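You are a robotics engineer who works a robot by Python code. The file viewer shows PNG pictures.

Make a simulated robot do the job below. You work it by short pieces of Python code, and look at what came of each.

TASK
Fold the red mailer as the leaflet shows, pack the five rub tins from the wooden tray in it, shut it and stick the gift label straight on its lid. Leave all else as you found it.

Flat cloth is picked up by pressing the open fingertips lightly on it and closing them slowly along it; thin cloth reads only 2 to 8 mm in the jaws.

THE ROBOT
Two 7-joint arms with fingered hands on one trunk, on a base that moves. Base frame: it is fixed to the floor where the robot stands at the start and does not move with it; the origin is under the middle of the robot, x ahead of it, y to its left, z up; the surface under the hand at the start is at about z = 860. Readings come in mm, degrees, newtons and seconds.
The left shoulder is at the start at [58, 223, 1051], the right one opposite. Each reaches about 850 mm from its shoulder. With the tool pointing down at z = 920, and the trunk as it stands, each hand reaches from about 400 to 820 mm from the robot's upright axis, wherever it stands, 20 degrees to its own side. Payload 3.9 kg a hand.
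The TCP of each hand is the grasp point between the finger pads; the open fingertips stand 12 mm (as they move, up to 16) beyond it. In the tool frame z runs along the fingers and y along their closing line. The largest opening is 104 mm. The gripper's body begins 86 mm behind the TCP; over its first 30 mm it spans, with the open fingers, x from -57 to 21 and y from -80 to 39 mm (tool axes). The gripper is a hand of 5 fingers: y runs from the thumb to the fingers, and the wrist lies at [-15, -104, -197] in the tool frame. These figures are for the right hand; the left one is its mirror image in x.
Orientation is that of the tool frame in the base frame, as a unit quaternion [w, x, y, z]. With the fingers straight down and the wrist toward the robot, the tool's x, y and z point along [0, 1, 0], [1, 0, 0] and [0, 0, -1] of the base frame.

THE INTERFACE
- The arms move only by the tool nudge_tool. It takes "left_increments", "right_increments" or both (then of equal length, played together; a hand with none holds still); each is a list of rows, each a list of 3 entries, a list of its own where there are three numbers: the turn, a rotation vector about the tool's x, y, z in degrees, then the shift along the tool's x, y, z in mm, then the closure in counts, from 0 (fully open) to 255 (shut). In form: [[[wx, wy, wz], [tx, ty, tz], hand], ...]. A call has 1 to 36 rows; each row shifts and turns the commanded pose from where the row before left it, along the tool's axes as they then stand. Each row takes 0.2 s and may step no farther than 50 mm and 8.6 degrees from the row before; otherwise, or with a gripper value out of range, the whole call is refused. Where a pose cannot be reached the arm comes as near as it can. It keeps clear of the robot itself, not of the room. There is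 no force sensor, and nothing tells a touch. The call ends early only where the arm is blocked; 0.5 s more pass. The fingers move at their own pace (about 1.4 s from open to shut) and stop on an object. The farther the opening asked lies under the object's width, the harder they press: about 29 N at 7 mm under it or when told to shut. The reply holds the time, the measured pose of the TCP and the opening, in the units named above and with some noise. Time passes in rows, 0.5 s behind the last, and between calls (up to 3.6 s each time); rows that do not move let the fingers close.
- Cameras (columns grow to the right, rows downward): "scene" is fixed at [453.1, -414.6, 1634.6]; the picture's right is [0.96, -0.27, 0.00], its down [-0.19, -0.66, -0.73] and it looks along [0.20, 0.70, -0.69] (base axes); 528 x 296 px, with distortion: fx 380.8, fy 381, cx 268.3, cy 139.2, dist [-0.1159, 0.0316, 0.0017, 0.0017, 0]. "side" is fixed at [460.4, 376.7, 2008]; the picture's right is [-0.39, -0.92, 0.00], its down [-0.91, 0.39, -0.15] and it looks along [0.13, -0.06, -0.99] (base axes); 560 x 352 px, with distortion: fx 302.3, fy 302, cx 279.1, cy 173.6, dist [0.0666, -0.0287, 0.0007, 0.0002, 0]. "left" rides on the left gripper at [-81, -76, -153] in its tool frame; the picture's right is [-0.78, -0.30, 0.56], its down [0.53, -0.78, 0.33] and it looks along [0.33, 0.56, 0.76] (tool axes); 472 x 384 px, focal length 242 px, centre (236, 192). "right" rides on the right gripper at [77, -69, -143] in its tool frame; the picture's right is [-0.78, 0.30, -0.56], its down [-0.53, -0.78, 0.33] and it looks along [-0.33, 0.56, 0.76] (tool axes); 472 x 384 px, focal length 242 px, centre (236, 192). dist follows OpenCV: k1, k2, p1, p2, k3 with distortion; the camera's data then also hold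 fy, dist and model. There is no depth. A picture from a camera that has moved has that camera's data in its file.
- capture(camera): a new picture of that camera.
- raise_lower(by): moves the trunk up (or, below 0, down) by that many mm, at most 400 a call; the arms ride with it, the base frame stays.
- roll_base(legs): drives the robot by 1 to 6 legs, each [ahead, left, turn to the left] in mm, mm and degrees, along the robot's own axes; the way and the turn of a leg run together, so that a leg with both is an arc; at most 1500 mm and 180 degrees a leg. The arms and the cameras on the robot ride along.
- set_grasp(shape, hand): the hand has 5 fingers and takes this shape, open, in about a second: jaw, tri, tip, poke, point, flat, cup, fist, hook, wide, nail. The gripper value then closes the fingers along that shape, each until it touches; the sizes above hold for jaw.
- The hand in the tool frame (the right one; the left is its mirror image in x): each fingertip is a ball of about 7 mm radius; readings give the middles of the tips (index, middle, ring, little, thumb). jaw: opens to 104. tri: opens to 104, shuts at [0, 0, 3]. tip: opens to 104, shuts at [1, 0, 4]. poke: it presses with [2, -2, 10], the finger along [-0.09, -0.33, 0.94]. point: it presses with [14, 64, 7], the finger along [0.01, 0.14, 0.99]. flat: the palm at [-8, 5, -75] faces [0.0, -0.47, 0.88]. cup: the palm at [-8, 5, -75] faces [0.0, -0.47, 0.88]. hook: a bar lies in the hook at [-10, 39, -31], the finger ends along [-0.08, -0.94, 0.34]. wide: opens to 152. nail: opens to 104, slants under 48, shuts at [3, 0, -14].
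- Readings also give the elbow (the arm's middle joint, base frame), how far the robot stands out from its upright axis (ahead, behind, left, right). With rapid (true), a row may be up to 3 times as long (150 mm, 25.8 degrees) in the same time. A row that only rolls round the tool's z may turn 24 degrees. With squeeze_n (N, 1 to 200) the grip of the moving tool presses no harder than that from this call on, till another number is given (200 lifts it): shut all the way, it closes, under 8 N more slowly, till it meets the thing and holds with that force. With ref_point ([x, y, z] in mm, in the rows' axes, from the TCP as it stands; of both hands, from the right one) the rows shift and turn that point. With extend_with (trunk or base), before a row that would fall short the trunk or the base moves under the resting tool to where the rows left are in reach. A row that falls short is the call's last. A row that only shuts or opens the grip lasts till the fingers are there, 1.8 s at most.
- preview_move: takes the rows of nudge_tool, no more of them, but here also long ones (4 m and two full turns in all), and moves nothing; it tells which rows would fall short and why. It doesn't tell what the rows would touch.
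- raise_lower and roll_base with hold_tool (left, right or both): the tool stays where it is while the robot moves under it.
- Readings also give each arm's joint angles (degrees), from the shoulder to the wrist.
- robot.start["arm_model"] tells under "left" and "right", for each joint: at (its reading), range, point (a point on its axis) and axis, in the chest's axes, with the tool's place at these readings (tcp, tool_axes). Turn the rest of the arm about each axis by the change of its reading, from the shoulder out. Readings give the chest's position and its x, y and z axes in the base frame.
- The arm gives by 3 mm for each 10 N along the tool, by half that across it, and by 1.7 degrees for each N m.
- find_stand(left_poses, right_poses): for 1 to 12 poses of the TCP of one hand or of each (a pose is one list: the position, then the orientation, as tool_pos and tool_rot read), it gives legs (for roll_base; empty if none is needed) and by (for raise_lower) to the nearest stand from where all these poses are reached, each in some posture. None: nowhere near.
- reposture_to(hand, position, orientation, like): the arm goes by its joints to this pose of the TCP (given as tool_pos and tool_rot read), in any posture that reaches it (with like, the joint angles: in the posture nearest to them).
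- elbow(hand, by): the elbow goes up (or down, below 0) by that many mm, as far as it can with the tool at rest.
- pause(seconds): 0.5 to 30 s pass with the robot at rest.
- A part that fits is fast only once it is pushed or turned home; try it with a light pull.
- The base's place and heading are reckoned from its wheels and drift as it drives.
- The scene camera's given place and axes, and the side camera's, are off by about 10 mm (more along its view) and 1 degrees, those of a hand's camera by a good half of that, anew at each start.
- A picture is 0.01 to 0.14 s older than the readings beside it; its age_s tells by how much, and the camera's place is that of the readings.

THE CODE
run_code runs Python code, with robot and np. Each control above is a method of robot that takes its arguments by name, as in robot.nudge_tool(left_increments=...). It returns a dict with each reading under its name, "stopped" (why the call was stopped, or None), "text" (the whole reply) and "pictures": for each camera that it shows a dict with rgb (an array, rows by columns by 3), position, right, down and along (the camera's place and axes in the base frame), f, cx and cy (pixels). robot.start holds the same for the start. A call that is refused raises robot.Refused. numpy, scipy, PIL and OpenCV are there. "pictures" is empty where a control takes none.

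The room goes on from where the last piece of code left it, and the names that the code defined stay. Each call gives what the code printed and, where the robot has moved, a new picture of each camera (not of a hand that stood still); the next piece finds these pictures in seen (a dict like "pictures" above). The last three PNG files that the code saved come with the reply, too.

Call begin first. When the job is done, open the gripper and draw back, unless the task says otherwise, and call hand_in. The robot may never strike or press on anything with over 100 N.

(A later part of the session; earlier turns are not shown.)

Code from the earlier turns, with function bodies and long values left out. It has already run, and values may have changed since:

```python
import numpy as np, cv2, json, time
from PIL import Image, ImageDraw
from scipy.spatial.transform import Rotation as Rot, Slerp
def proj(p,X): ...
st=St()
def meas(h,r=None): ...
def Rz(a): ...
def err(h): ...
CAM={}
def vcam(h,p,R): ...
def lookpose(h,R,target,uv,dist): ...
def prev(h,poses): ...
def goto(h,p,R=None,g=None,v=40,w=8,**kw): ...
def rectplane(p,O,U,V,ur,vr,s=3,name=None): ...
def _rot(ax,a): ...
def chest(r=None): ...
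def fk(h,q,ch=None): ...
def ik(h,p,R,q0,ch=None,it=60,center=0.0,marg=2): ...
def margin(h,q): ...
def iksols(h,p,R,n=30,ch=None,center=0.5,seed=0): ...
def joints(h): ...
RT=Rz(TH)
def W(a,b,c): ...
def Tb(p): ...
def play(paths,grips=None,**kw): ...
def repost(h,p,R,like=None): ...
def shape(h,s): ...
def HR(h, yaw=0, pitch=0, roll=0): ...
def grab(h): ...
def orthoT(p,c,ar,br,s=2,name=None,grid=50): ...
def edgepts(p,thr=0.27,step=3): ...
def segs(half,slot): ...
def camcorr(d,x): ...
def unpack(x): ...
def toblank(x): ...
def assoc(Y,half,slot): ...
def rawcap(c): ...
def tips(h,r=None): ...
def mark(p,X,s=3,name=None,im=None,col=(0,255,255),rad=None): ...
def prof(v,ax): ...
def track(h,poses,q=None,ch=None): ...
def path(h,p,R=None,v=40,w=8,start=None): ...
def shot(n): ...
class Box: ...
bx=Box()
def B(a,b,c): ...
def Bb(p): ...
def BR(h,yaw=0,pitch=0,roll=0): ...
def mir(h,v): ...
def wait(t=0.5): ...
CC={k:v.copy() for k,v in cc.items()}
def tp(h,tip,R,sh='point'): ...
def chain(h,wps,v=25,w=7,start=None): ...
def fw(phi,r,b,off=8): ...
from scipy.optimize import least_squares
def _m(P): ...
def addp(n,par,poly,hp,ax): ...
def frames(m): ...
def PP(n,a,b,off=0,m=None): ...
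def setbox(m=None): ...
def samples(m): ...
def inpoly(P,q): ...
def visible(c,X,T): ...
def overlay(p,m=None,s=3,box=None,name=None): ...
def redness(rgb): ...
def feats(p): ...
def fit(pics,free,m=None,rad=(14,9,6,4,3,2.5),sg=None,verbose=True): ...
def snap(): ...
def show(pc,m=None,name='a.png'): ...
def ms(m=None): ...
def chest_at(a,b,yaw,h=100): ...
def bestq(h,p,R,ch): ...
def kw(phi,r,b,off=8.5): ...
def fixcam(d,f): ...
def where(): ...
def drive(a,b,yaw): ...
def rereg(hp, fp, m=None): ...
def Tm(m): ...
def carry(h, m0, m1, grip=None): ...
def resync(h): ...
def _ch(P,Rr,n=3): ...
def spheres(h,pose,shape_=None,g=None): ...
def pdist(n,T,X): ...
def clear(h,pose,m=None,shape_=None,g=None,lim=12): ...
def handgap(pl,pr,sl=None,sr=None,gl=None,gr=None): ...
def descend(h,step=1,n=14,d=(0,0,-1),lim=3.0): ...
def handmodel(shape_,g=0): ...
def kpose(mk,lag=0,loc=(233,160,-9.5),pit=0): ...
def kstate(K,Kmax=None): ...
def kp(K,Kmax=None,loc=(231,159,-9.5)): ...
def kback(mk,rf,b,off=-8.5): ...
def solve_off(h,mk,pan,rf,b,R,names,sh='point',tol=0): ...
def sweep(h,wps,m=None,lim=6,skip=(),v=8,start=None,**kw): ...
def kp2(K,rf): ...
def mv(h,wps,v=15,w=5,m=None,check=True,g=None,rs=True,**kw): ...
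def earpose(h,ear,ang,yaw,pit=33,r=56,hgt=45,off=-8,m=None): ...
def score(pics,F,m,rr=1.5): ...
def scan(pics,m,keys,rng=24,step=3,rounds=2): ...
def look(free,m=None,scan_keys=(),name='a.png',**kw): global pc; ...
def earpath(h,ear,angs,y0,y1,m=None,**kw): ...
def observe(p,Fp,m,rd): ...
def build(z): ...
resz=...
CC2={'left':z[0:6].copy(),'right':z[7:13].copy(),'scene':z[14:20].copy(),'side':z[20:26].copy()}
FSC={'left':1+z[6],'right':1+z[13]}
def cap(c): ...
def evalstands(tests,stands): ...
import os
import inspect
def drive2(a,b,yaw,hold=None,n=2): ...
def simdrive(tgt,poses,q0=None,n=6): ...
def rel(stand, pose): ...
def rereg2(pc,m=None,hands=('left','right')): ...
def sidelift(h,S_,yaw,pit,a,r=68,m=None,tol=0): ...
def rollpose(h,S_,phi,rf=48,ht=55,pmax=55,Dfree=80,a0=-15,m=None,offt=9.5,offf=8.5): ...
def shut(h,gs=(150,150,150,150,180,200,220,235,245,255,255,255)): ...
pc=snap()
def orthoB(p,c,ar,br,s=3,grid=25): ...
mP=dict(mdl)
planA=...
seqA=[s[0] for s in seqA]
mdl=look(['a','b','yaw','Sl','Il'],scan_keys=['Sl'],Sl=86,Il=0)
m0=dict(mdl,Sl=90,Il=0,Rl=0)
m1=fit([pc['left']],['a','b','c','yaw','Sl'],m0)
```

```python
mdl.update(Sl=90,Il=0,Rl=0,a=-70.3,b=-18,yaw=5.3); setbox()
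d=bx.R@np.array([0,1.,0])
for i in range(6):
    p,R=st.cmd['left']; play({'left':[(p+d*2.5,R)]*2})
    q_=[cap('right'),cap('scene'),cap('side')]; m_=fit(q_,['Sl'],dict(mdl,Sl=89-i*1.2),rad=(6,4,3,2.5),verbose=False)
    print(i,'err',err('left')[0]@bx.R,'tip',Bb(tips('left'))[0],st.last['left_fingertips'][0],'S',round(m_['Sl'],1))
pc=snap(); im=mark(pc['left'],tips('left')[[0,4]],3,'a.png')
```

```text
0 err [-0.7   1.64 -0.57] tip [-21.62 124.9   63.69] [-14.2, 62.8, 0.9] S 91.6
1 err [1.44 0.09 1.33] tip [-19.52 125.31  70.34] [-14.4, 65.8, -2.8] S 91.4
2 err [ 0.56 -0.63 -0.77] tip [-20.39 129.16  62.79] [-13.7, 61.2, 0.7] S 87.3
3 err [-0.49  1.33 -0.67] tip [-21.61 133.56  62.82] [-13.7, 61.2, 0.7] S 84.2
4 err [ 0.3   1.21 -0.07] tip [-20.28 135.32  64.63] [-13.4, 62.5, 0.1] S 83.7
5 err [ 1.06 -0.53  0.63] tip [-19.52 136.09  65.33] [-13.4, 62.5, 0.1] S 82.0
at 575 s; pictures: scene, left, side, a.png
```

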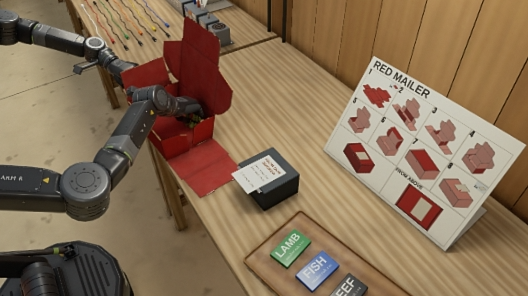

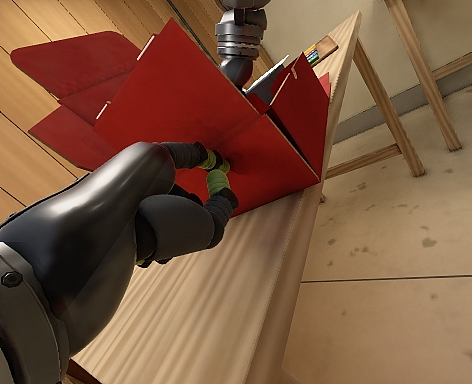

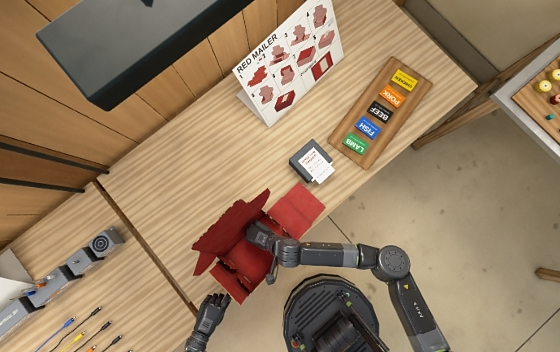

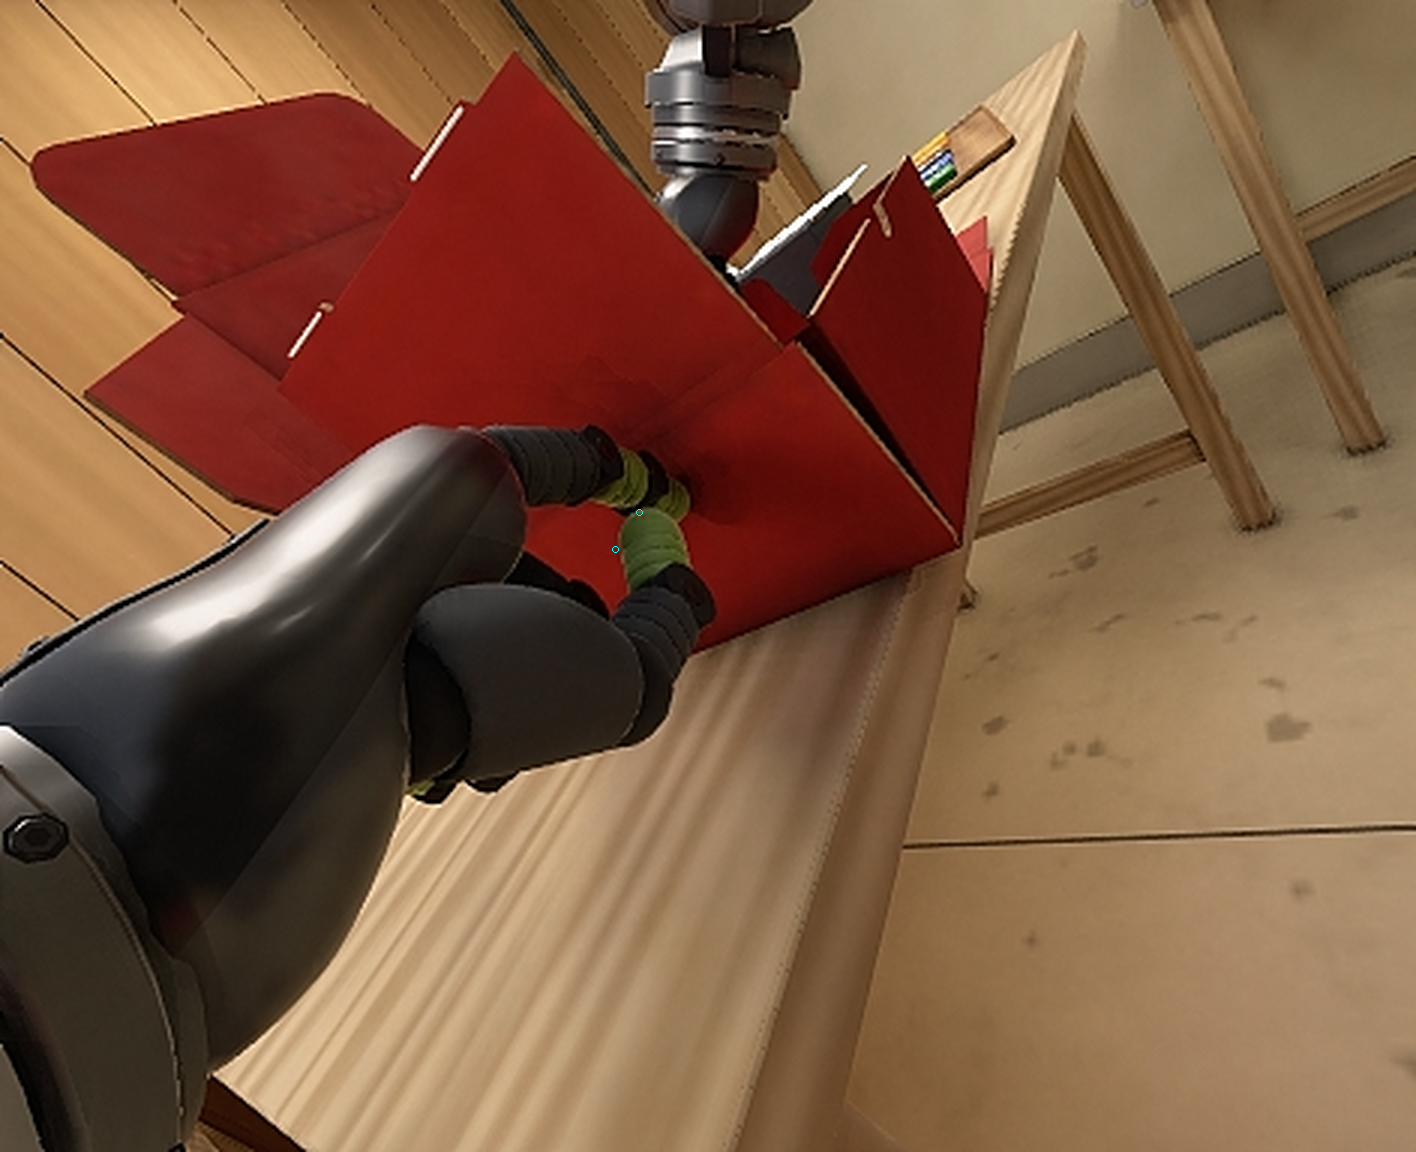

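```python
print(CC); 
ims=[]
for h in ['left','right']:
    raw=rawcap(h); cor=cap(h); T_=tips(h)
    u0=proj(raw,T_); u1=proj(cor,T_); print(h,'raw',u0,'cor',u1)
    cx,cy=(215,175) if h=='left' else (240,220)
    im=Image.fromarray(raw['rgb'].astype(np.uint8)).crop((cx-50,cy-50,cx+50,cy+50)).resize((800,800),Image.LANCZOS); dr=ImageDraw.Draw(im)
    for U,col,c_ in [(u0,(255,255,0),raw),(u1,(0,255,255),cor)]:
        for (u,v),X in zip(U,T_):
            rad=7*242/np.linalg.norm(X-c_['position'])*8; x=(u+.5-cx+50)*8;y=(v+.5-cy+50)*8; dr.ellipse([x-rad,y-rad,x+rad,y+rad],outline=col)
    ims.append(im)
im=Image.new('RGB',(1600,800)); im.paste(ims[0],(0,0)); im.paste(ims[1],(800,0)); im.save('a.png')
```

```text
{'left': array([ 4.09, -1.09,  3.2 ,  0.56,  0.36, -0.07]), 'right': array([  0.25,   0.79, -18.09,   0.03,   0.09,   0.62]), 'scene': array([-3.53, -8.15, 10.38, -0.27, -0.63, -0.14]), 'side': array([-9.52, -0.41, 15.5 , -0.3 , -0.27, -0.55])}
left raw [[222.73 167.02]
 [164.85 234.98]
 [141.39 249.07]
 [120.83 257.49]
 [216.88 178.85]] cor [[212.74 170.35]
 [148.62 240.  ]
 [124.55 254.3 ]
 [103.62 262.81]
 [204.72 182.64]]
right raw [[228.25 236.94]
 [247.51 247.03]
 [265.86 254.53]
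 [291.96 257.45]
 [244.59 230.74]] cor [[227.67 226.63]
 [245.23 236.02]
 [261.97 242.83]
 [285.59 245.11]
 [242.41 221.04]]
at 575 s; pictures: a.png
```

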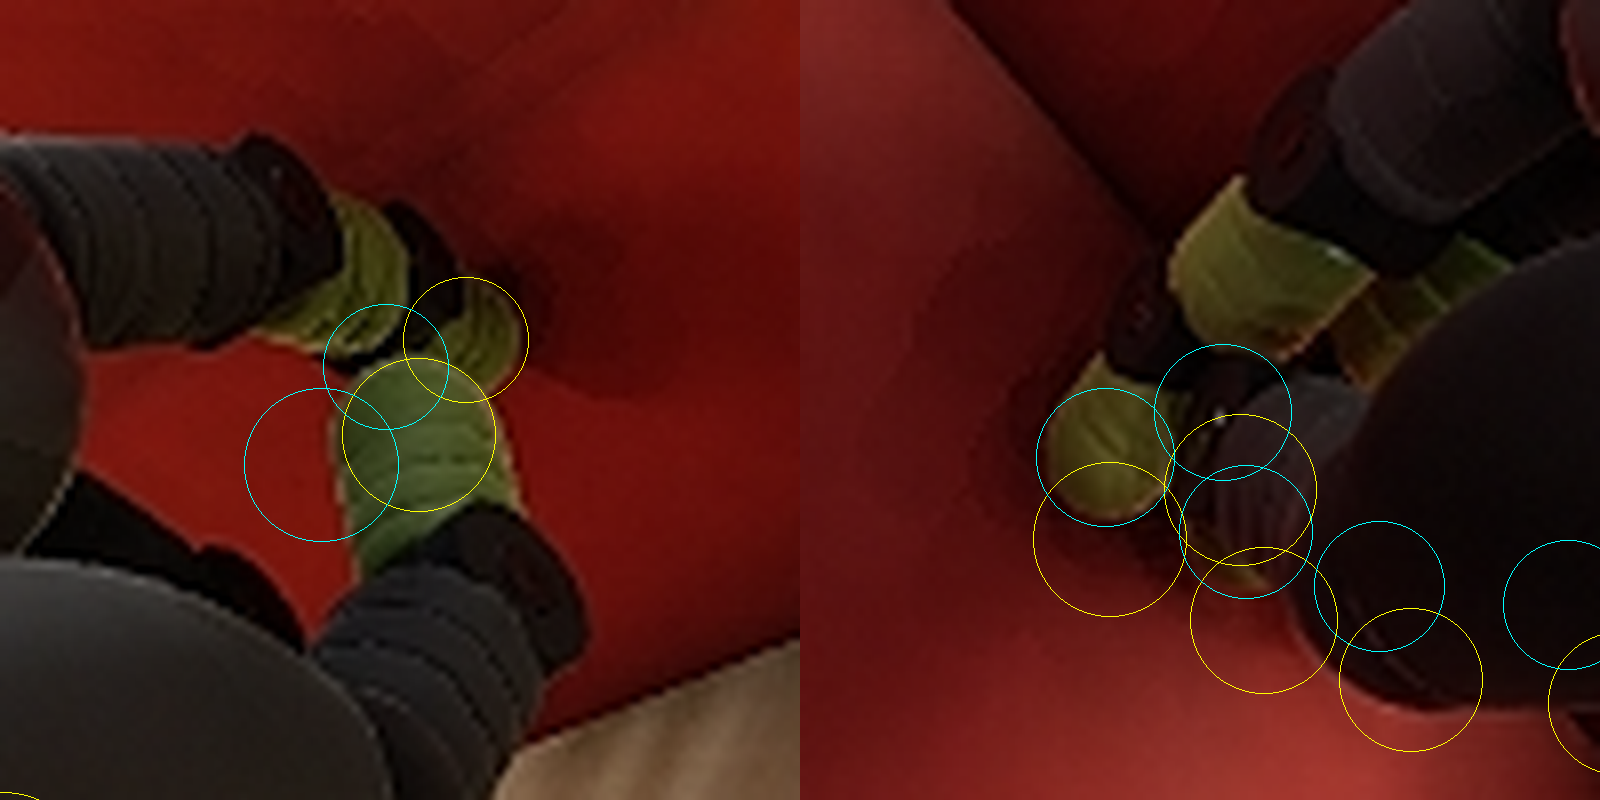

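```python
for h in ['left','right']:
    for i in range(3):
        r=robot.capture(camera=h); d=r['pictures'][h]; p,R=meas(h)
        print(h,R.T@(d['position']-p),(np.array([d['right'],d['down'],d['along']])@R).ravel(),d['f'],d['cx'],d['cy'],d.get('age_s'),[k for k in r if 'tool' in k])
    print(CAM[h][0],CAM[h][1].ravel())
```

```text
left [ -82.02  -77.83 -150.33] [-0.78 -0.3   0.55  0.53 -0.78  0.33  0.33  0.55  0.76] 242.1 236.0 192.0 0.034 []
left [ -82.02  -77.83 -150.33] [-0.78 -0.3   0.55  0.53 -0.78  0.33  0.33  0.55  0.76] 242.1 236.0 192.0 0.034 []
left [ -82.02  -77.83 -150.33] [-0.78 -0.3   0.55  0.53 -0.78  0.33  0.33  0.55  0.76] 242.1 236.0 192.0 0.034 []
[ -81.7   -77.78 -152.41] [-0.78 -0.29  0.56  0.53 -0.78  0.33  0.33  0.56  0.76]
right [  76.93  -68.55 -142.64] [-0.78  0.3  -0.56 -0.54 -0.78  0.33 -0.34  0.56  0.76] 242.1 236.0 192.0 0.03 []
right [  76.93  -68.55 -142.64] [-0.78  0.3  -0.56 -0.54 -0.78  0.33 -0.34  0.56  0.76] 242.1 236.0 192.0 0.03 []
right [  76.93  -68.55 -142.64] [-0.78  0.3  -0.56 -0.54 -0.78  0.33 -0.34  0.56  0.76] 242.1 236.0 192.0 0.03 []
[  76.4   -69.1  -141.61] [-0.78  0.3  -0.56 -0.54 -0.78  0.33 -0.33  0.56  0.76]
at 575 s; pictures: none, as the robot has not moved
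```

```python
print(CC2,FSC)
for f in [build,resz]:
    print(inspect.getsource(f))
import pickle
d2=pickle.load(open('cal2.pkl','rb')); print(type(d2), d2 if len(str(d2))<800 else str(d2)[:800])
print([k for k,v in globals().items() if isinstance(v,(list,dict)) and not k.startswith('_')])
print(sorted(os.listdir('.')))
```

```text
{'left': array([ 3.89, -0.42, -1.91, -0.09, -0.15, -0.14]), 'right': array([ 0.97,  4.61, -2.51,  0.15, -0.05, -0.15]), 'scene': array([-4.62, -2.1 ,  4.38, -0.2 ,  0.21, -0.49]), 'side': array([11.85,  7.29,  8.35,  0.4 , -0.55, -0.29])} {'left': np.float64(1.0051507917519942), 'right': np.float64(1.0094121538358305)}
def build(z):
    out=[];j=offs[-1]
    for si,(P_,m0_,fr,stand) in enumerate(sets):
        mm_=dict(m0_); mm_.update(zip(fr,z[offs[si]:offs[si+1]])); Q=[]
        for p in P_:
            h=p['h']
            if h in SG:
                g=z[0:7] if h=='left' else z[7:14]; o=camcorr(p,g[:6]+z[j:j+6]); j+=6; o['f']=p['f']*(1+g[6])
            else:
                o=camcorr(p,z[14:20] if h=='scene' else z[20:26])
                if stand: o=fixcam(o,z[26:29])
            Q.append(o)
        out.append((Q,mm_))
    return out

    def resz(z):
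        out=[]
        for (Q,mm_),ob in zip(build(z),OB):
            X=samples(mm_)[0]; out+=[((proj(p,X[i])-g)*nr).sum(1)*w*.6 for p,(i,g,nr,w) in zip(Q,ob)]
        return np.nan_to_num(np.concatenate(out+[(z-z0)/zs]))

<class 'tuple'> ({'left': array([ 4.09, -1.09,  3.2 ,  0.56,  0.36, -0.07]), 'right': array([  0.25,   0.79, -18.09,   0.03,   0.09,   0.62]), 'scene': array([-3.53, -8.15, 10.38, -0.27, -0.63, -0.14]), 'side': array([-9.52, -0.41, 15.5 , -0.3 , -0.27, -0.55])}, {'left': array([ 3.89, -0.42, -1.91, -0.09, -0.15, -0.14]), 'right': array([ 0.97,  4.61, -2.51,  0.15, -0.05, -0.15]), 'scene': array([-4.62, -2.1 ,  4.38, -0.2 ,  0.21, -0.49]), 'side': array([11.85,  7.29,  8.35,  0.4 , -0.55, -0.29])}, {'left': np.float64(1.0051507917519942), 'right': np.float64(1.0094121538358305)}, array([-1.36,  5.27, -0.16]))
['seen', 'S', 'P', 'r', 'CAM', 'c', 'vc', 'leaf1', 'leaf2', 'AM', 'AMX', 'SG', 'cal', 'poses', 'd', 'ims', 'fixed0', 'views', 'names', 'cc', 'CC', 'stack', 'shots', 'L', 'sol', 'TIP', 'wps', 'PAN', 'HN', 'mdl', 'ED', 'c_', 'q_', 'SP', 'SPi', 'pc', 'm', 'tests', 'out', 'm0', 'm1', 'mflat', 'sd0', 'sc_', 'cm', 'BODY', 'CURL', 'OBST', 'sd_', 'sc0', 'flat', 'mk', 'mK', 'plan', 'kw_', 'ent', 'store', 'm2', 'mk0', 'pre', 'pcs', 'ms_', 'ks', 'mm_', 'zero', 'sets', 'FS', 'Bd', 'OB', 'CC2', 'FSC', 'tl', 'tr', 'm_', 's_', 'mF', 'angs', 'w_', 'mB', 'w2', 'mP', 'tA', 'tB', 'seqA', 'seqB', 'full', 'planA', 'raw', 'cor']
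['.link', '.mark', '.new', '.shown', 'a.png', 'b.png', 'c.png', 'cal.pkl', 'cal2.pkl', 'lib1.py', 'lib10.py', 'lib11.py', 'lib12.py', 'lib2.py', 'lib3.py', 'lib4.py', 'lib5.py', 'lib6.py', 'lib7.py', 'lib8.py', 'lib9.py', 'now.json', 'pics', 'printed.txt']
at 575 s; pictures: none, as the robot has not moved
```

```python
w_=[tp('left',B(-20,b,c),BR('left',70,33)) for b,c in [(150,58),(165,48),(185,36),(205,30),(250,40)]]
print(sweep('left',w_,m=dict(mdl,Sl=50),lim=10))
mv('left',w_,v=8,w=3)
mdl=look(['Sl','Il'],scan_keys=['Sl'],Sl=54); print(ms(),Bb(tips('left'))[0],err('right'))
```

```text
{'Sl': (-8.2, 7, 2), 'Rl': (-8.8, 6, 2), 'Il': (-9.9, 3, 1)}
left err [-0.12  1.17 -0.39] [0.11 0.08 0.18] j [ 74.  59. -94.  74. -11.  45.  78.]
fit {'Sl': 70.4, 'Il': -19.5} n [292, 168, 461, 588] med 0.5
{'a': -70.3, 'b': -18, 'c': -0.5, 'yaw': 5.3, 'F': 88.5, 'K': 80.7, 'L': -3.8, 'T': 0.3, 'Fel': 85.2, 'Kel': 96.8, 'Sl': 70.4, 'Il': -19.5, 'Wl': 17.7, 'Fer': 84.9, 'Ker': 83.7, 'Wr': -1.0} [-20.   251.64  38.77] (array([1.95, 2.02, 5.8 ]), array([ 0.2 , -0.68,  0.19]))
at 579 s; pictures: scene, left, side, a.png
```

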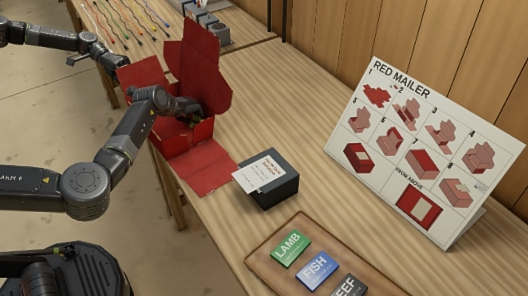

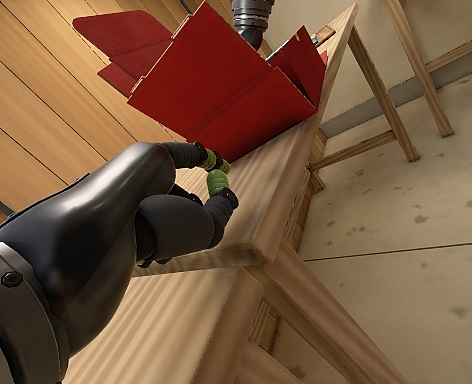

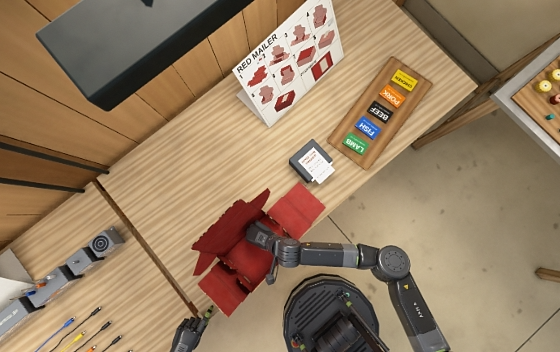

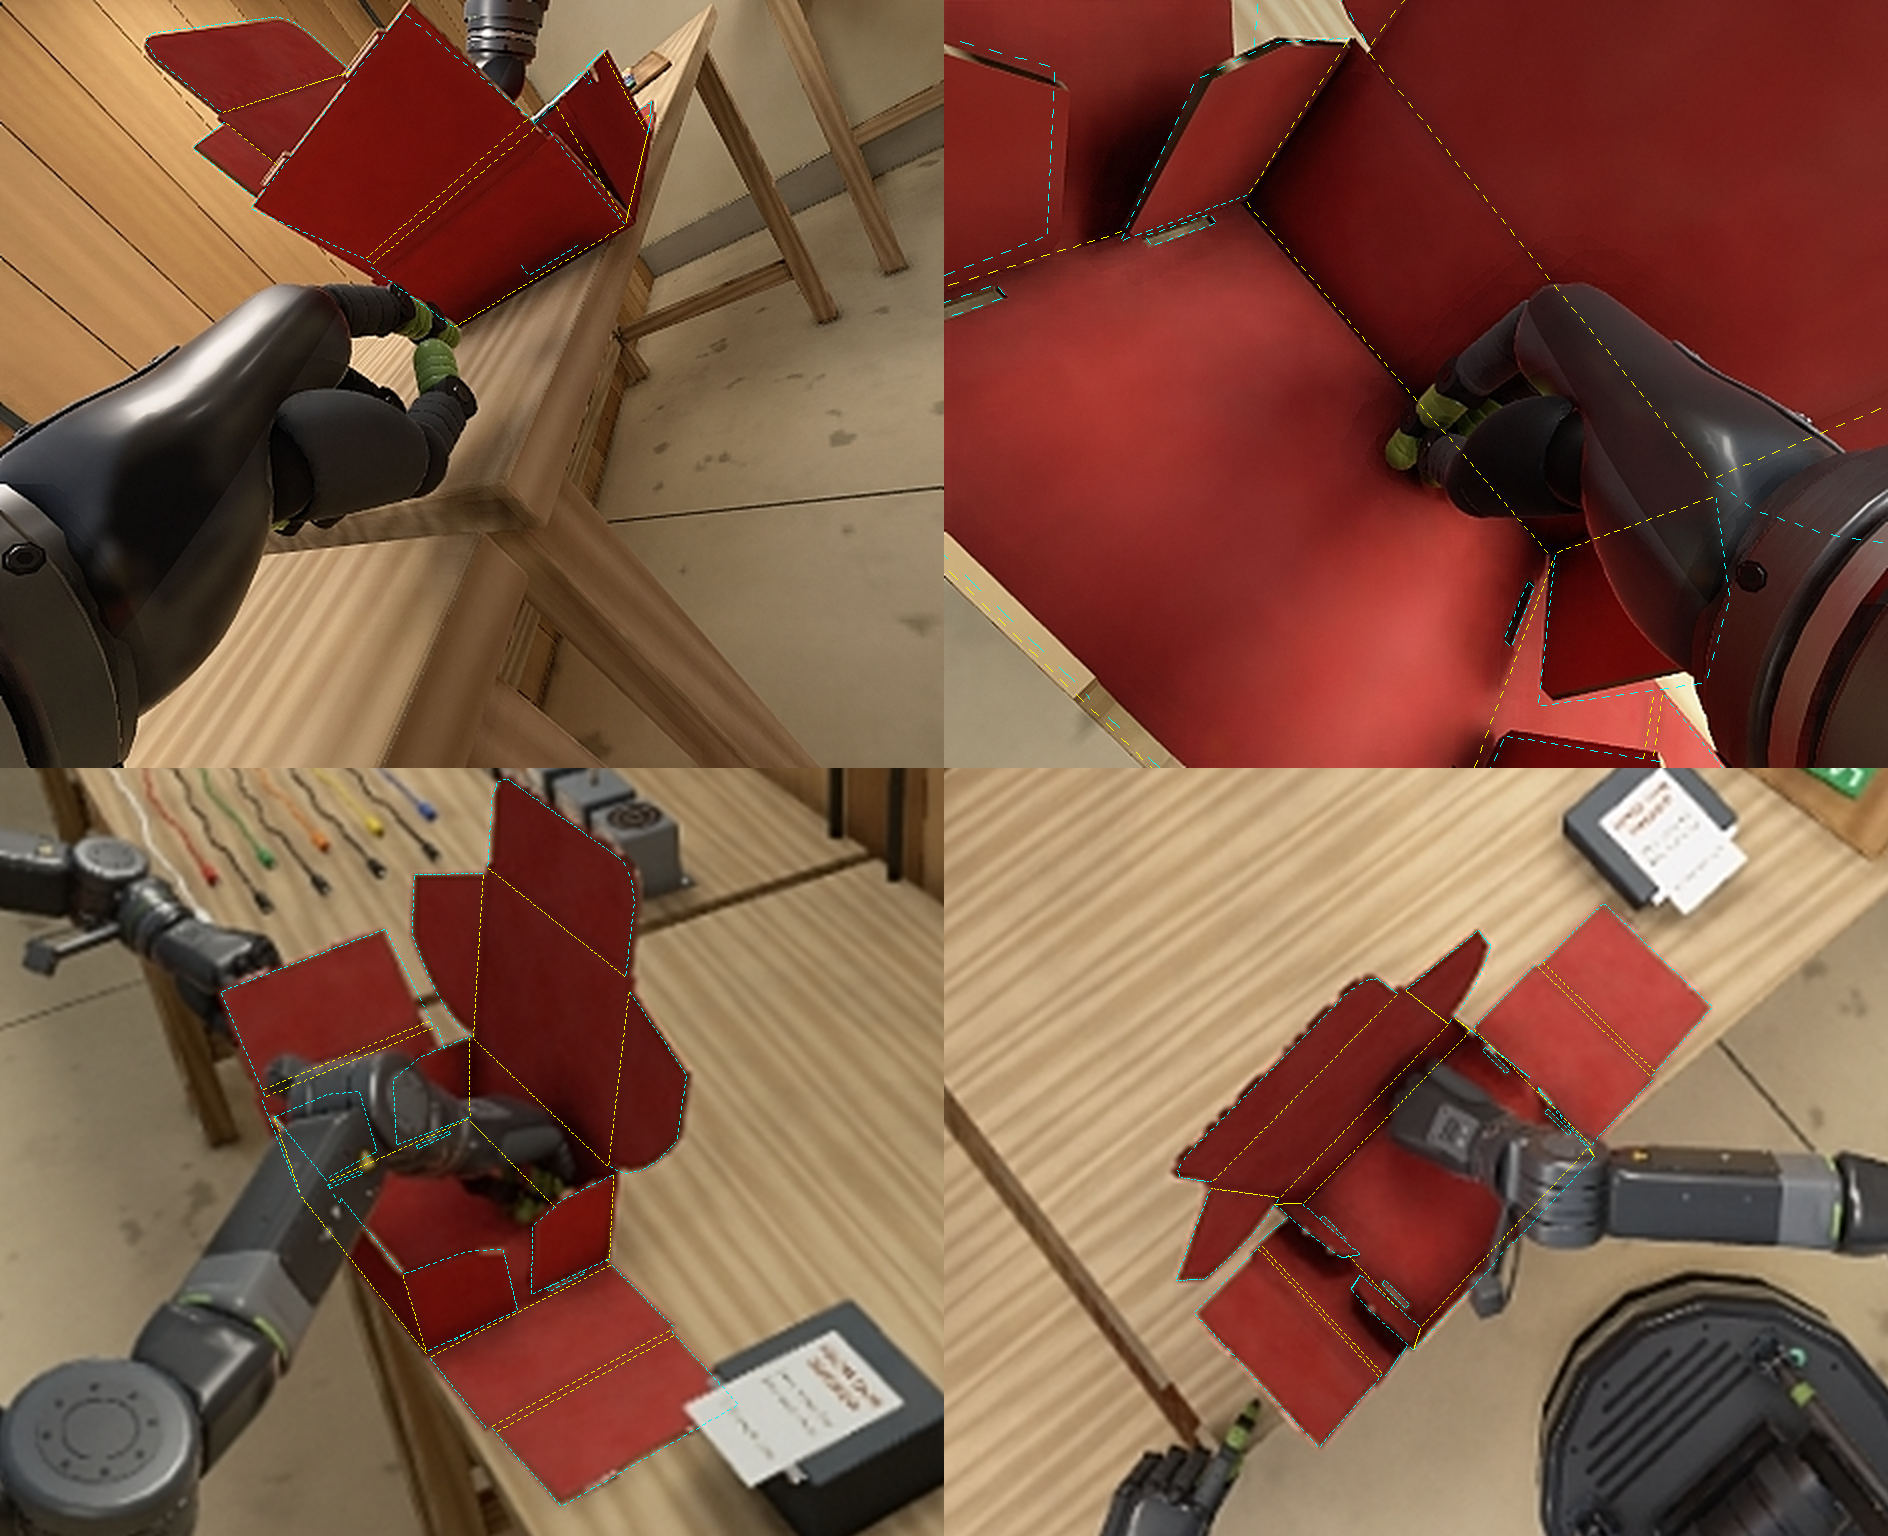

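```python
mdl=fit(list(pc.values()),['Sl'],dict(mdl,Sl=60,Il=0,Rl=0))
cposes=[(B(-20,340,60),BR('left',95,45)),(B(-10,330,130),BR('left',90,15)),(B(10,340,190),BR('left',100,30,20)),(B(-110,280,190),BR('left',60,5)),(B(-150,250,110),BR('left',45,25,-15)),(B(-190,220,20),BR('left',25,52)),(B(-120,300,50),BR('left',60,45,15))]
print(sweep('left',cposes,lim=25),track('left',chain('left',cposes))[:2])
```

```text
fit {'Sl': 62.0} n [269, 171, 455, 590] med 0.5
{} (np.float64(262.9670824353366), 2.0)
at 579 s; pictures: none, as the robot has not moved
```

```python
cposes=[(B(-20,320,60),BR('left',90,45)),(B(-10,300,130),BR('left',88,15)),(B(0,310,170),BR('left',90,30,20)),(B(-70,270,170),BR('left',70,10)),(B(-110,270,110),BR('left',55,25,-15)),(B(-150,230,30),BR('left',35,50)),(B(-100,290,50),BR('left',60,45,15))]
cur=st.cmd['left']; q=joints('left'); good=[]
for po in cposes:
    w_,mm,q2=track('left',chain('left',[po],start=cur),q); print(round(float(w_),1),round(mm),q2.round(),sweep('left',[po],lim=20,start=cur))
    if w_<1 and mm>8: good.append(po); cur=po; q=q2
print(len(good))
```

```text
0.0 28 [ 69.  45. -76.  42. -16.  87.  76.] {}
0.0 33 [ 89.  48. -84.  63. -44.  75. 105.] {}
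11.8 8 [ 90.  29. -82.  19. -29. 107. 100.] {}
0.0 29 [100.  61. -91.  96. -60.  55. 143.] {}
0.0 5 [  18.   30.    4.  127. -123.   75.  155.] {'Il': (15.2, 9, 4)}
0.0 4 [ -12.    3.   12.  127. -114.   45.  128.] {'Il': (6.3, 9, 5)}
0.0 36 [ 51.  68. -69.  90.  -6.  46.  81.] {}
4
at 579 s; pictures: none, as the robot has not moved
```

```python
cposes=[(B(-20,320,60),BR('left',90,45)),(B(-10,300,130),BR('left',88,15)),(B(-30,300,150),BR('left',80,25,20)),(B(-60,280,170),BR('left',75,12)),(B(-80,300,90),BR('left',70,35,-12)),(B(-100,290,50),BR('left',60,45,15)),(B(-150,250,0),BR('left',38,52))]
cset=[]
for po in cposes:
    s_=sweep('left',[po],lim=12)
    if s_: print('skip',s_); continue
    try: mv('left',[po],v=25,w=6)
    except RuntimeError as e: print('skip',e); continue
    rs=[wait() for _ in range(3)]
    P_=np.mean([meas('left',r)[0] for r in rs],0); R_=Rot.from_matrix([meas('left',r)[1] for r in rs]).mean().as_matrix()
    cset.append(dict(p=P_,R=R_,cmd=st.cmd['left'],last=meas('left'),ft=np.mean([r['left_fingertips'] for r in rs],0),pics={k:rawcap(k) for k in ['left','right','scene','side']}))
print(len(cset))
im=Image.new('RGB',(472*4,384*2))
for i,c_ in enumerate(cset): im.paste(Image.fromarray(c_['pics']['left']['rgb'].astype(np.uint8)),(472*(i%4),384*(i//4)))
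im.save('a.png')
```

```text
left err [-0.19  1.42  0.  ] [ 0.02  0.05 -0.2 ] j [ 75.  46. -89.  42.  -6.  86.  72.]
left err [-0.88 -0.35 -0.5 ] [ 0.07 -0.08  0.05] j [  99.   49. -102.   64.  -32.   70.  100.]
left err [-0.16  0.43 -0.6 ] [-0.25  0.12 -0.14] j [ 94.  45. -99.  51. -19.  85. 106.]
left err [-0.31  0.63 -0.2 ] [-0.05 -0.27  0.05] j [ 112.   59. -108.   90.  -43.   53.  126.]
left err [-0.7  -0.31  0.3 ] [ 0.21 -0.26  0.1 ] j [ 80.  77. -93. 106. -16.  24.  81.]
left err [-0.47 -1.12  0.2 ] [-0.04 -0.19  0.21] j [ 66.  70. -89.  91.   5.  45.  73.]
left err [-2.37 -1.81  0.3 ] [-0.02 -0.1  -0.08] j [ 10.  68. -50. 120.  89.  26. -39.]
7
at 600 s; pictures: scene, left, side, a.png
```

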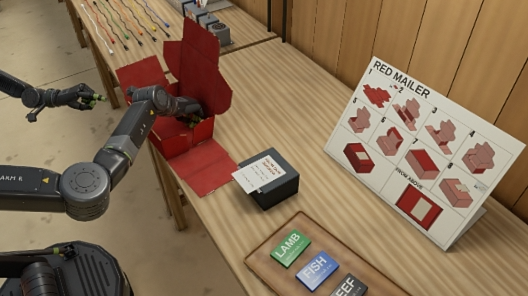

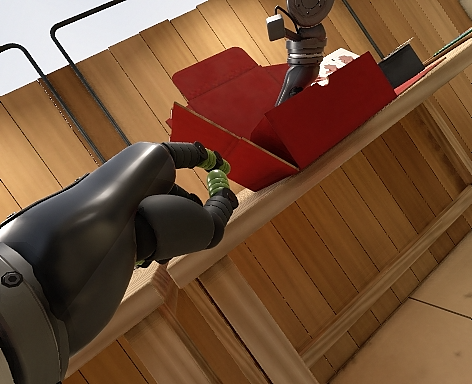

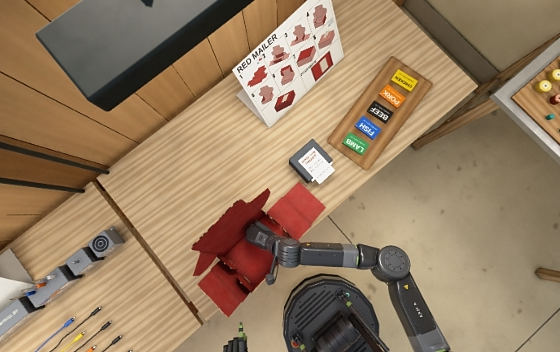

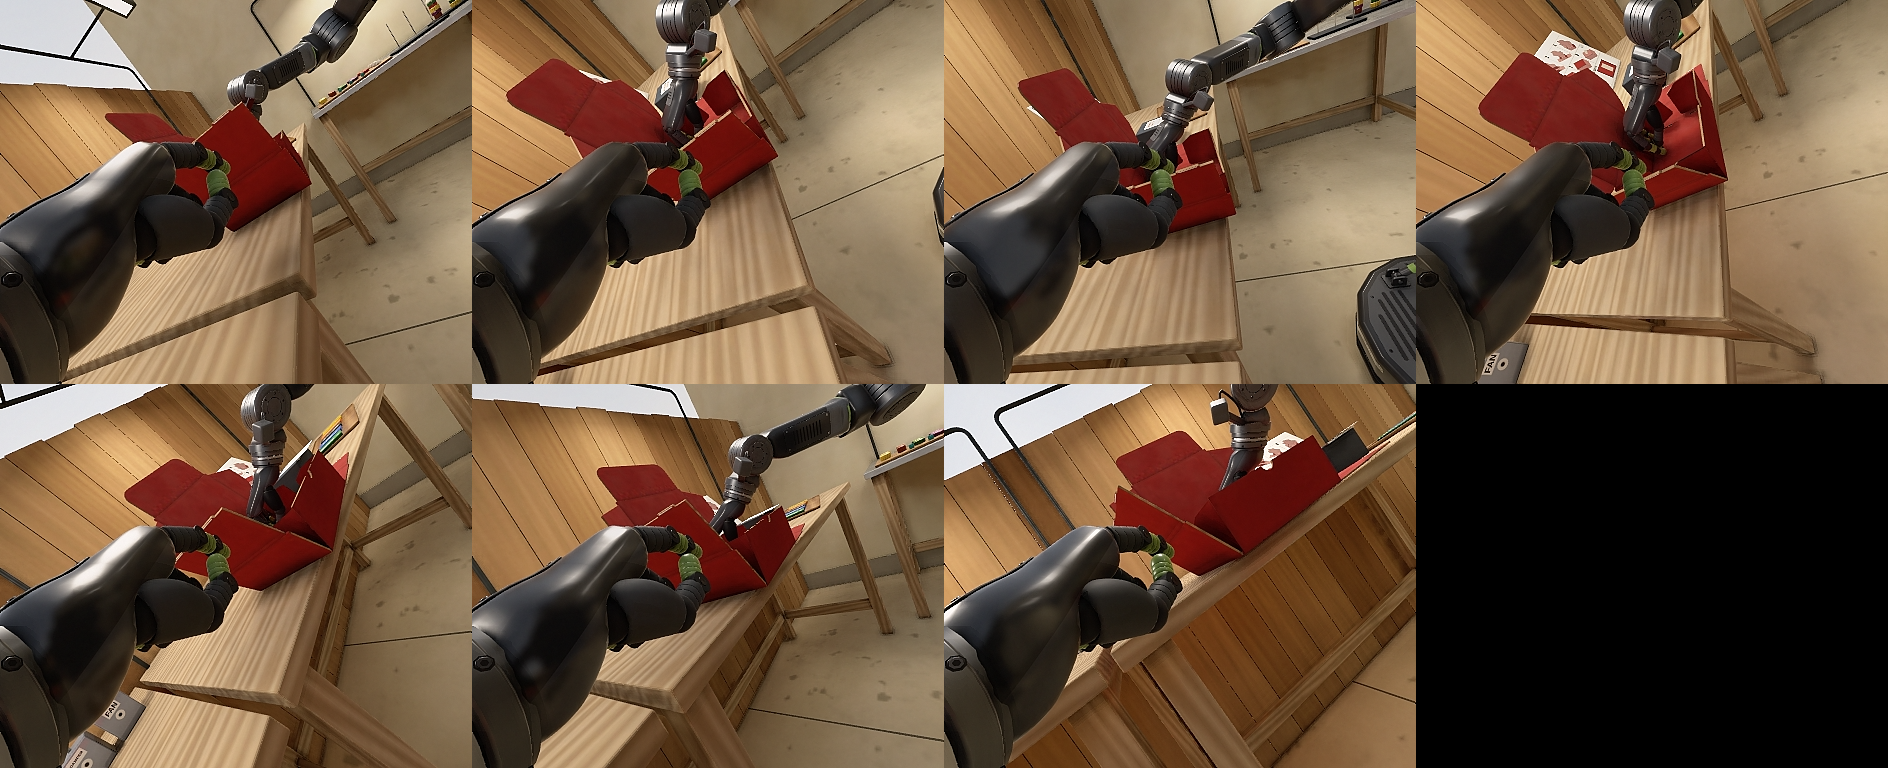

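```python
def mount(h,cs):
    t=np.mean([c_['R'].T@(c_['pics'][h]['position']-c_['p']) for c_ in cs],0)
    M=Rot.from_matrix([np.array([c_['pics'][h][k] for k in ['right','down','along']])@c_['R'] for c_ in cs]).mean().as_matrix(); return t,M
tL,ML=mount('left',cset); print(tL)
def avgcam(c_,h,t,M):
    d=dict(c_['pics'][h]); A=M@c_['R'].T; d['position']=c_['p']+c_['R']@t; d['right'],d['down'],d['along']=A; d['h']=h; return d
LP=[avgcam(c_,'left',tL,ML) for c_ in cset]; LF=[feats(p) for p in LP]
ftm=np.mean([c_['ft'] for c_ in cset],0); print(ftm)
tipobs=np.array([[222.3,166.8],[217.2,178.6]])
fr=['a','b','c','yaw','Sl','K','L','T','F','Wl']
def run(anchor,x0):
    z=np.r_[x0,[mdl[k] for k in fr],np.zeros(6*len(LP))]; z0=np.r_[np.zeros(6),z[6:]]
    zs=np.r_[6,6,15,.6,.6,.6,20,20,1.0,5,[10]*6,np.tile([.6,.6,.6,.12,.12,.12],len(LP))]
    def bl(z):
        m=dict(mdl,**dict(zip(fr,z[6:16]))); return [camcorr(p,z[:6]+z[16+6*i:22+6*i]) for i,p in enumerate(LP)],m
    for rd in (9,6,4,3,2.5):
        Q,m=bl(z); ob=[observe(p,F_,m,rd) for p,F_ in zip(Q,LF)]
        def rs(z):
            Q,m=bl(z); X=samples(m)[0]; out=[((proj(p,X[i])-g)*nr).sum(1)*w*.5 for p,(i,g,nr,w) in zip(Q,ob)]
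            if anchor:
                c0=camcorr(LP[0],z[:6]); out.append(((proj(c0,ftm[[0,4]]@cset[0]['R'].T+cset[0]['p'])-tipobs)/.8).ravel())
            return np.nan_to_num(np.concatenate(out+[(z-z0)/zs]))
        so=least_squares(rs,z,loss='soft_l1',f_scale=1.0,max_nfev=8); z=so.x
    Q,m=bl(z); c0=camcorr(LP[0],z[:6])
    print('anchor',anchor,'cam',z[:6],{k:round(m[k],1) for k in fr},'cost',round(so.cost,1),'tips',proj(c0,ftm[[0,4]]@cset[0]['R'].T+cset[0]['p']).ravel(),'sd',np.sqrt(np.diag(np.linalg.inv(so.jac.T@so.jac)))[:9])
    return z,Q,m
zA,QA,mA=run(False,CC['left']+CC2['left']); zB,QB,mB=run(True,np.zeros(6))
```

```text
[ -81.9   -75.33 -151.31]
[[-14.3  62.    0.2]
 [ 10.   -6.9 -57.6]
 [ 24.5  -9.5 -62.8]
 [ 37.3  -9.2 -67.1]
 [-18.   31.5 -26.8]]
anchor False cam [1.66 2.19 6.34 0.5  0.27 0.22] {'a': np.float64(-73.4), 'b': np.float64(-12.5), 'c': np.float64(-0.2), 'yaw': np.float64(5.5), 'Sl': np.float64(61.1), 'K': np.float64(79.4), 'L': np.float64(-2.8), 'T': np.float64(-0.1), 'F': np.float64(90.3), 'Wl': np.float64(20.5)} cost 146.8 tips [222.54 167.98 215.31 180.26] sd [1.41 1.42 1.18 0.15 0.19 0.11 1.55 1.24 0.89]
anchor True cam [0.84 3.28 6.42 0.53 0.31 0.25] {'a': np.float64(-72.8), 'b': np.float64(-11.8), 'c': np.float64(-0.5), 'yaw': np.float64(5.4), 'Sl': np.float64(61.2), 'K': np.float64(79.4), 'L': np.float64(-2.7), 'T': np.float64(-0.1), 'F': np.float64(90.4), 'Wl': np.float64(20.4)} cost 150.2 tips [223.29 166.82 216.28 178.82] sd [0.95 0.63 1.15 0.14 0.19 0.12 1.31 1.02 0.59]
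at 600 s; pictures: none, as the robot has not moved
```

```python
CC['left']=zB[:6].copy(); CC2['left']=np.zeros(6); FSC['left']=1.0
mdl={k:float(v) for k,v in mB.items()}; setbox()
rs_=[wait() for _ in range(4)]
cr=dict(p=np.mean([meas('right',r)[0] for r in rs_],0),R=Rot.from_matrix([meas('right',r)[1] for r in rs_]).mean().as_matrix(),ft=np.mean([r['right_fingertips'] for r in rs_],0))
raws=[c_['pics']['right'] for c_ in cset]
RP=dict(raws[-1]); RP['position']=np.mean([r['position'] for r in raws],0); RP['right'],RP['down'],RP['along']=Rot.from_matrix([[r[k] for k in ['right','down','along']] for r in raws]).mean().as_matrix(); RP['h']='right'
RP['rgb']=np.mean([r['rgb'] for r in raws],0).astype(np.uint8)
print(cr['R'].T@(RP['position']-cr['p']),cr['ft'])
F_=feats(RP); x=CC['right']+CC2['right']+[5,0,0,0,0,0]; fr2=['Kel','Fel','Ker','Fer']
z=np.r_[x,[mdl[k] for k in fr2]]; z0=np.r_[np.zeros(6),z[6:]]
for rd in (14,9,6,4,3,2.5):
    m=dict(mdl,**dict(zip(fr2,z[6:]))); i,g,nr,w=observe(camcorr(RP,z[:6]),F_,m,rd)
    def rs(z):
        m=dict(mdl,**dict(zip(fr2,z[6:]))); return np.nan_to_num(np.r_[((proj(camcorr(RP,z[:6]),samples(m)[0][i])-g)*nr).sum(1)*w*.5,(z-z0)/np.r_[6,6,15,.6,.6,.6,10,10,10,10]])
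    so=least_squares(rs,z,loss='soft_l1',max_nfev=10); z=so.x
print(z,so.cost); m=dict(mdl,**dict(zip(fr2,z[6:]))); cR=camcorr(RP,z[:6])
im=overlay(cR,m,3); im=mark(cR,cr['ft']@cr['R'].T+cr['p'],3,'a.png',im=im)
print(proj(cR,cr['ft']@cr['R'].T+cr['p'])[0],'seen (227.7,226.7)')
```

```text
[  76.85  -68.17 -142.73] [[  5.7   1.6   3.3]
 [-12.2   2.7   3.4]
 [-27.1   3.3  -0.6]
 [-41.8   6.3 -12.8]
 [ -2.1   9.6  -2.8]]
[ -3.59   1.55 -21.85   0.39   0.13   0.75  96.44  88.15  85.72  85.72] 10.14219801479382
[233.39 231.69] seen (227.7,226.7)
at 602 s; pictures: scene, side, a.png
```

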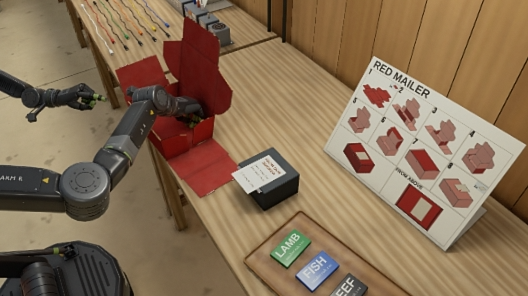

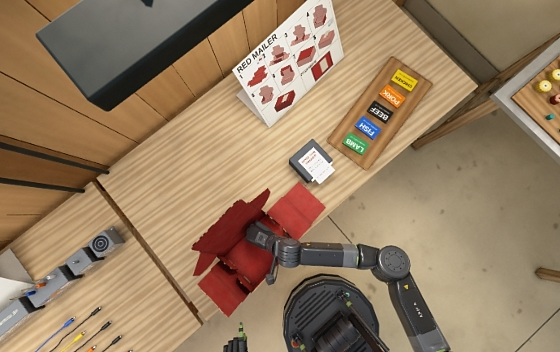

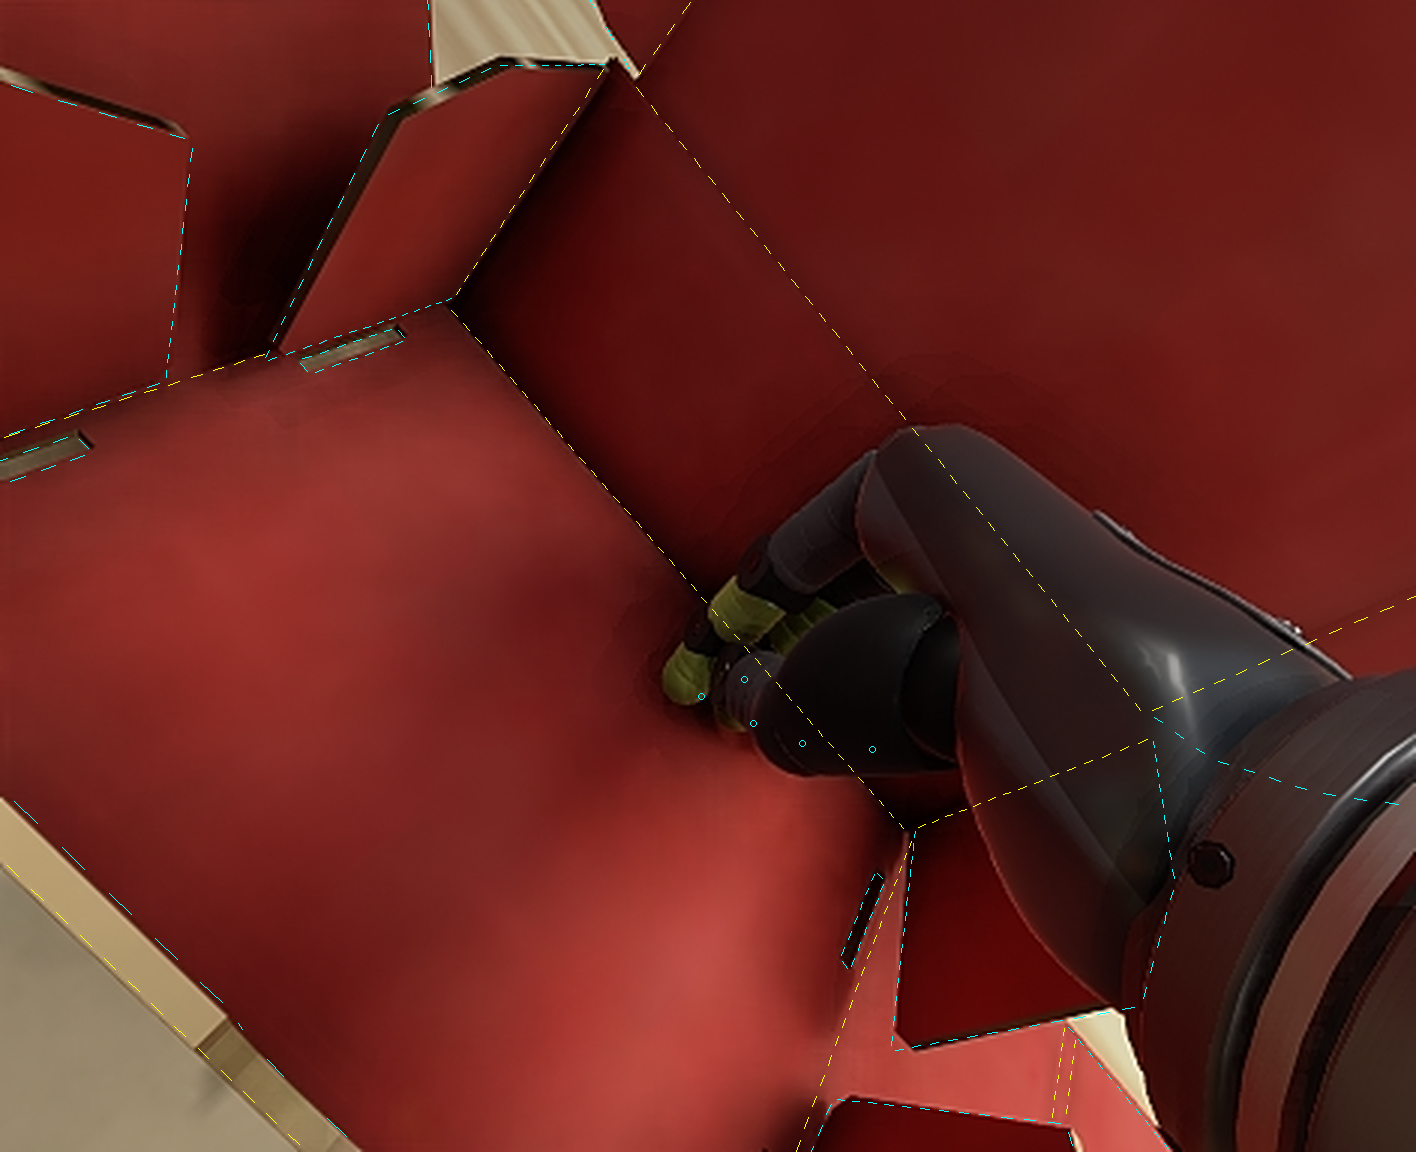

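```python
st.coff={'left':np.zeros(3),'right':np.zeros(3)}
def cap(c):
    d=camcorr(camcorr(rawcap(c),CC[c]),CC2[c]); d['h']=c
    if c in FSC: d['f']=d['f']*FSC[c]; d['position']=d['position']+st.coff[c]; return d
    return fixcam(d,st.fix)
def align(h,m=None,fitself=True,rng=15,pics=None,other=True):
    # make hand h's camera the reference; shift the other hand's and the fixed cameras to agree
    m=dict(m or mdl); st.coff[h]=np.zeros(3); o='left' if h=='right' else 'right'; st.coff[o]=np.zeros(3); P_=snap()
    mh=fit([P_[h]],['a','b','yaw'],scan([P_[h]],m,['a','b'],rng=rng*2),rad=(6,4,3,2.5)) if fitself else m
    fp=[P_['scene'],P_['side']]; mf=fit(fp,['a','b','yaw'],scan(fp,m,['a','b'],rng=rng*2),rad=(6,4,3,2.5))
    dth=mh['yaw']-mf['yaw']; Q=Rz(dth)[:2,:2]; d=np.array([mh['a'],mh['b']])-Q@[mf['a'],mf['b']]
    st.fix=np.r_[Q@st.fix[:2]+d,st.fix[2]+dth]
    if other:
        mo=fit([P_[o]],['a','b'],scan([P_[o]],mh,['a','b'],rng=rng*2),rad=(6,4,3,2.5)); st.coff[o]=RT@[mh['a']-mo['a'],mh['b']-mo['b'],0]
    print('fix',st.fix,'coff',RT.T@st.coff[o]); return mh
mdl.update(zip(fr2,map(float,z[6:])))
mdl=align('left',fitself=False); setbox(); pc=snap(); show(pc); print(ms())
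pickle.dump((CC,CC2,FSC,st.fix),open('cal3.pkl','wb'))
```

```text
fit {'a': -71.4, 'b': -18.1, 'yaw': 5.5} n [449, 593] med 0.26
fit {'a': -70.9, 'b': -18.5} n [216] med 0.84
fix [-6.47  9.11 -0.61] coff [-1.99  6.66  0.  ]
{'a': -72.8, 'b': -11.8, 'c': -0.5, 'yaw': 5.4, 'F': 90.4, 'K': 79.4, 'L': -2.7, 'T': -0.1, 'Fel': 88.1, 'Kel': 96.4, 'Sl': 61.2, 'Wl': 20.4, 'Fer': 85.7, 'Ker': 85.7, 'Wr': -1.0}
at 602 s; pictures: a.png
```

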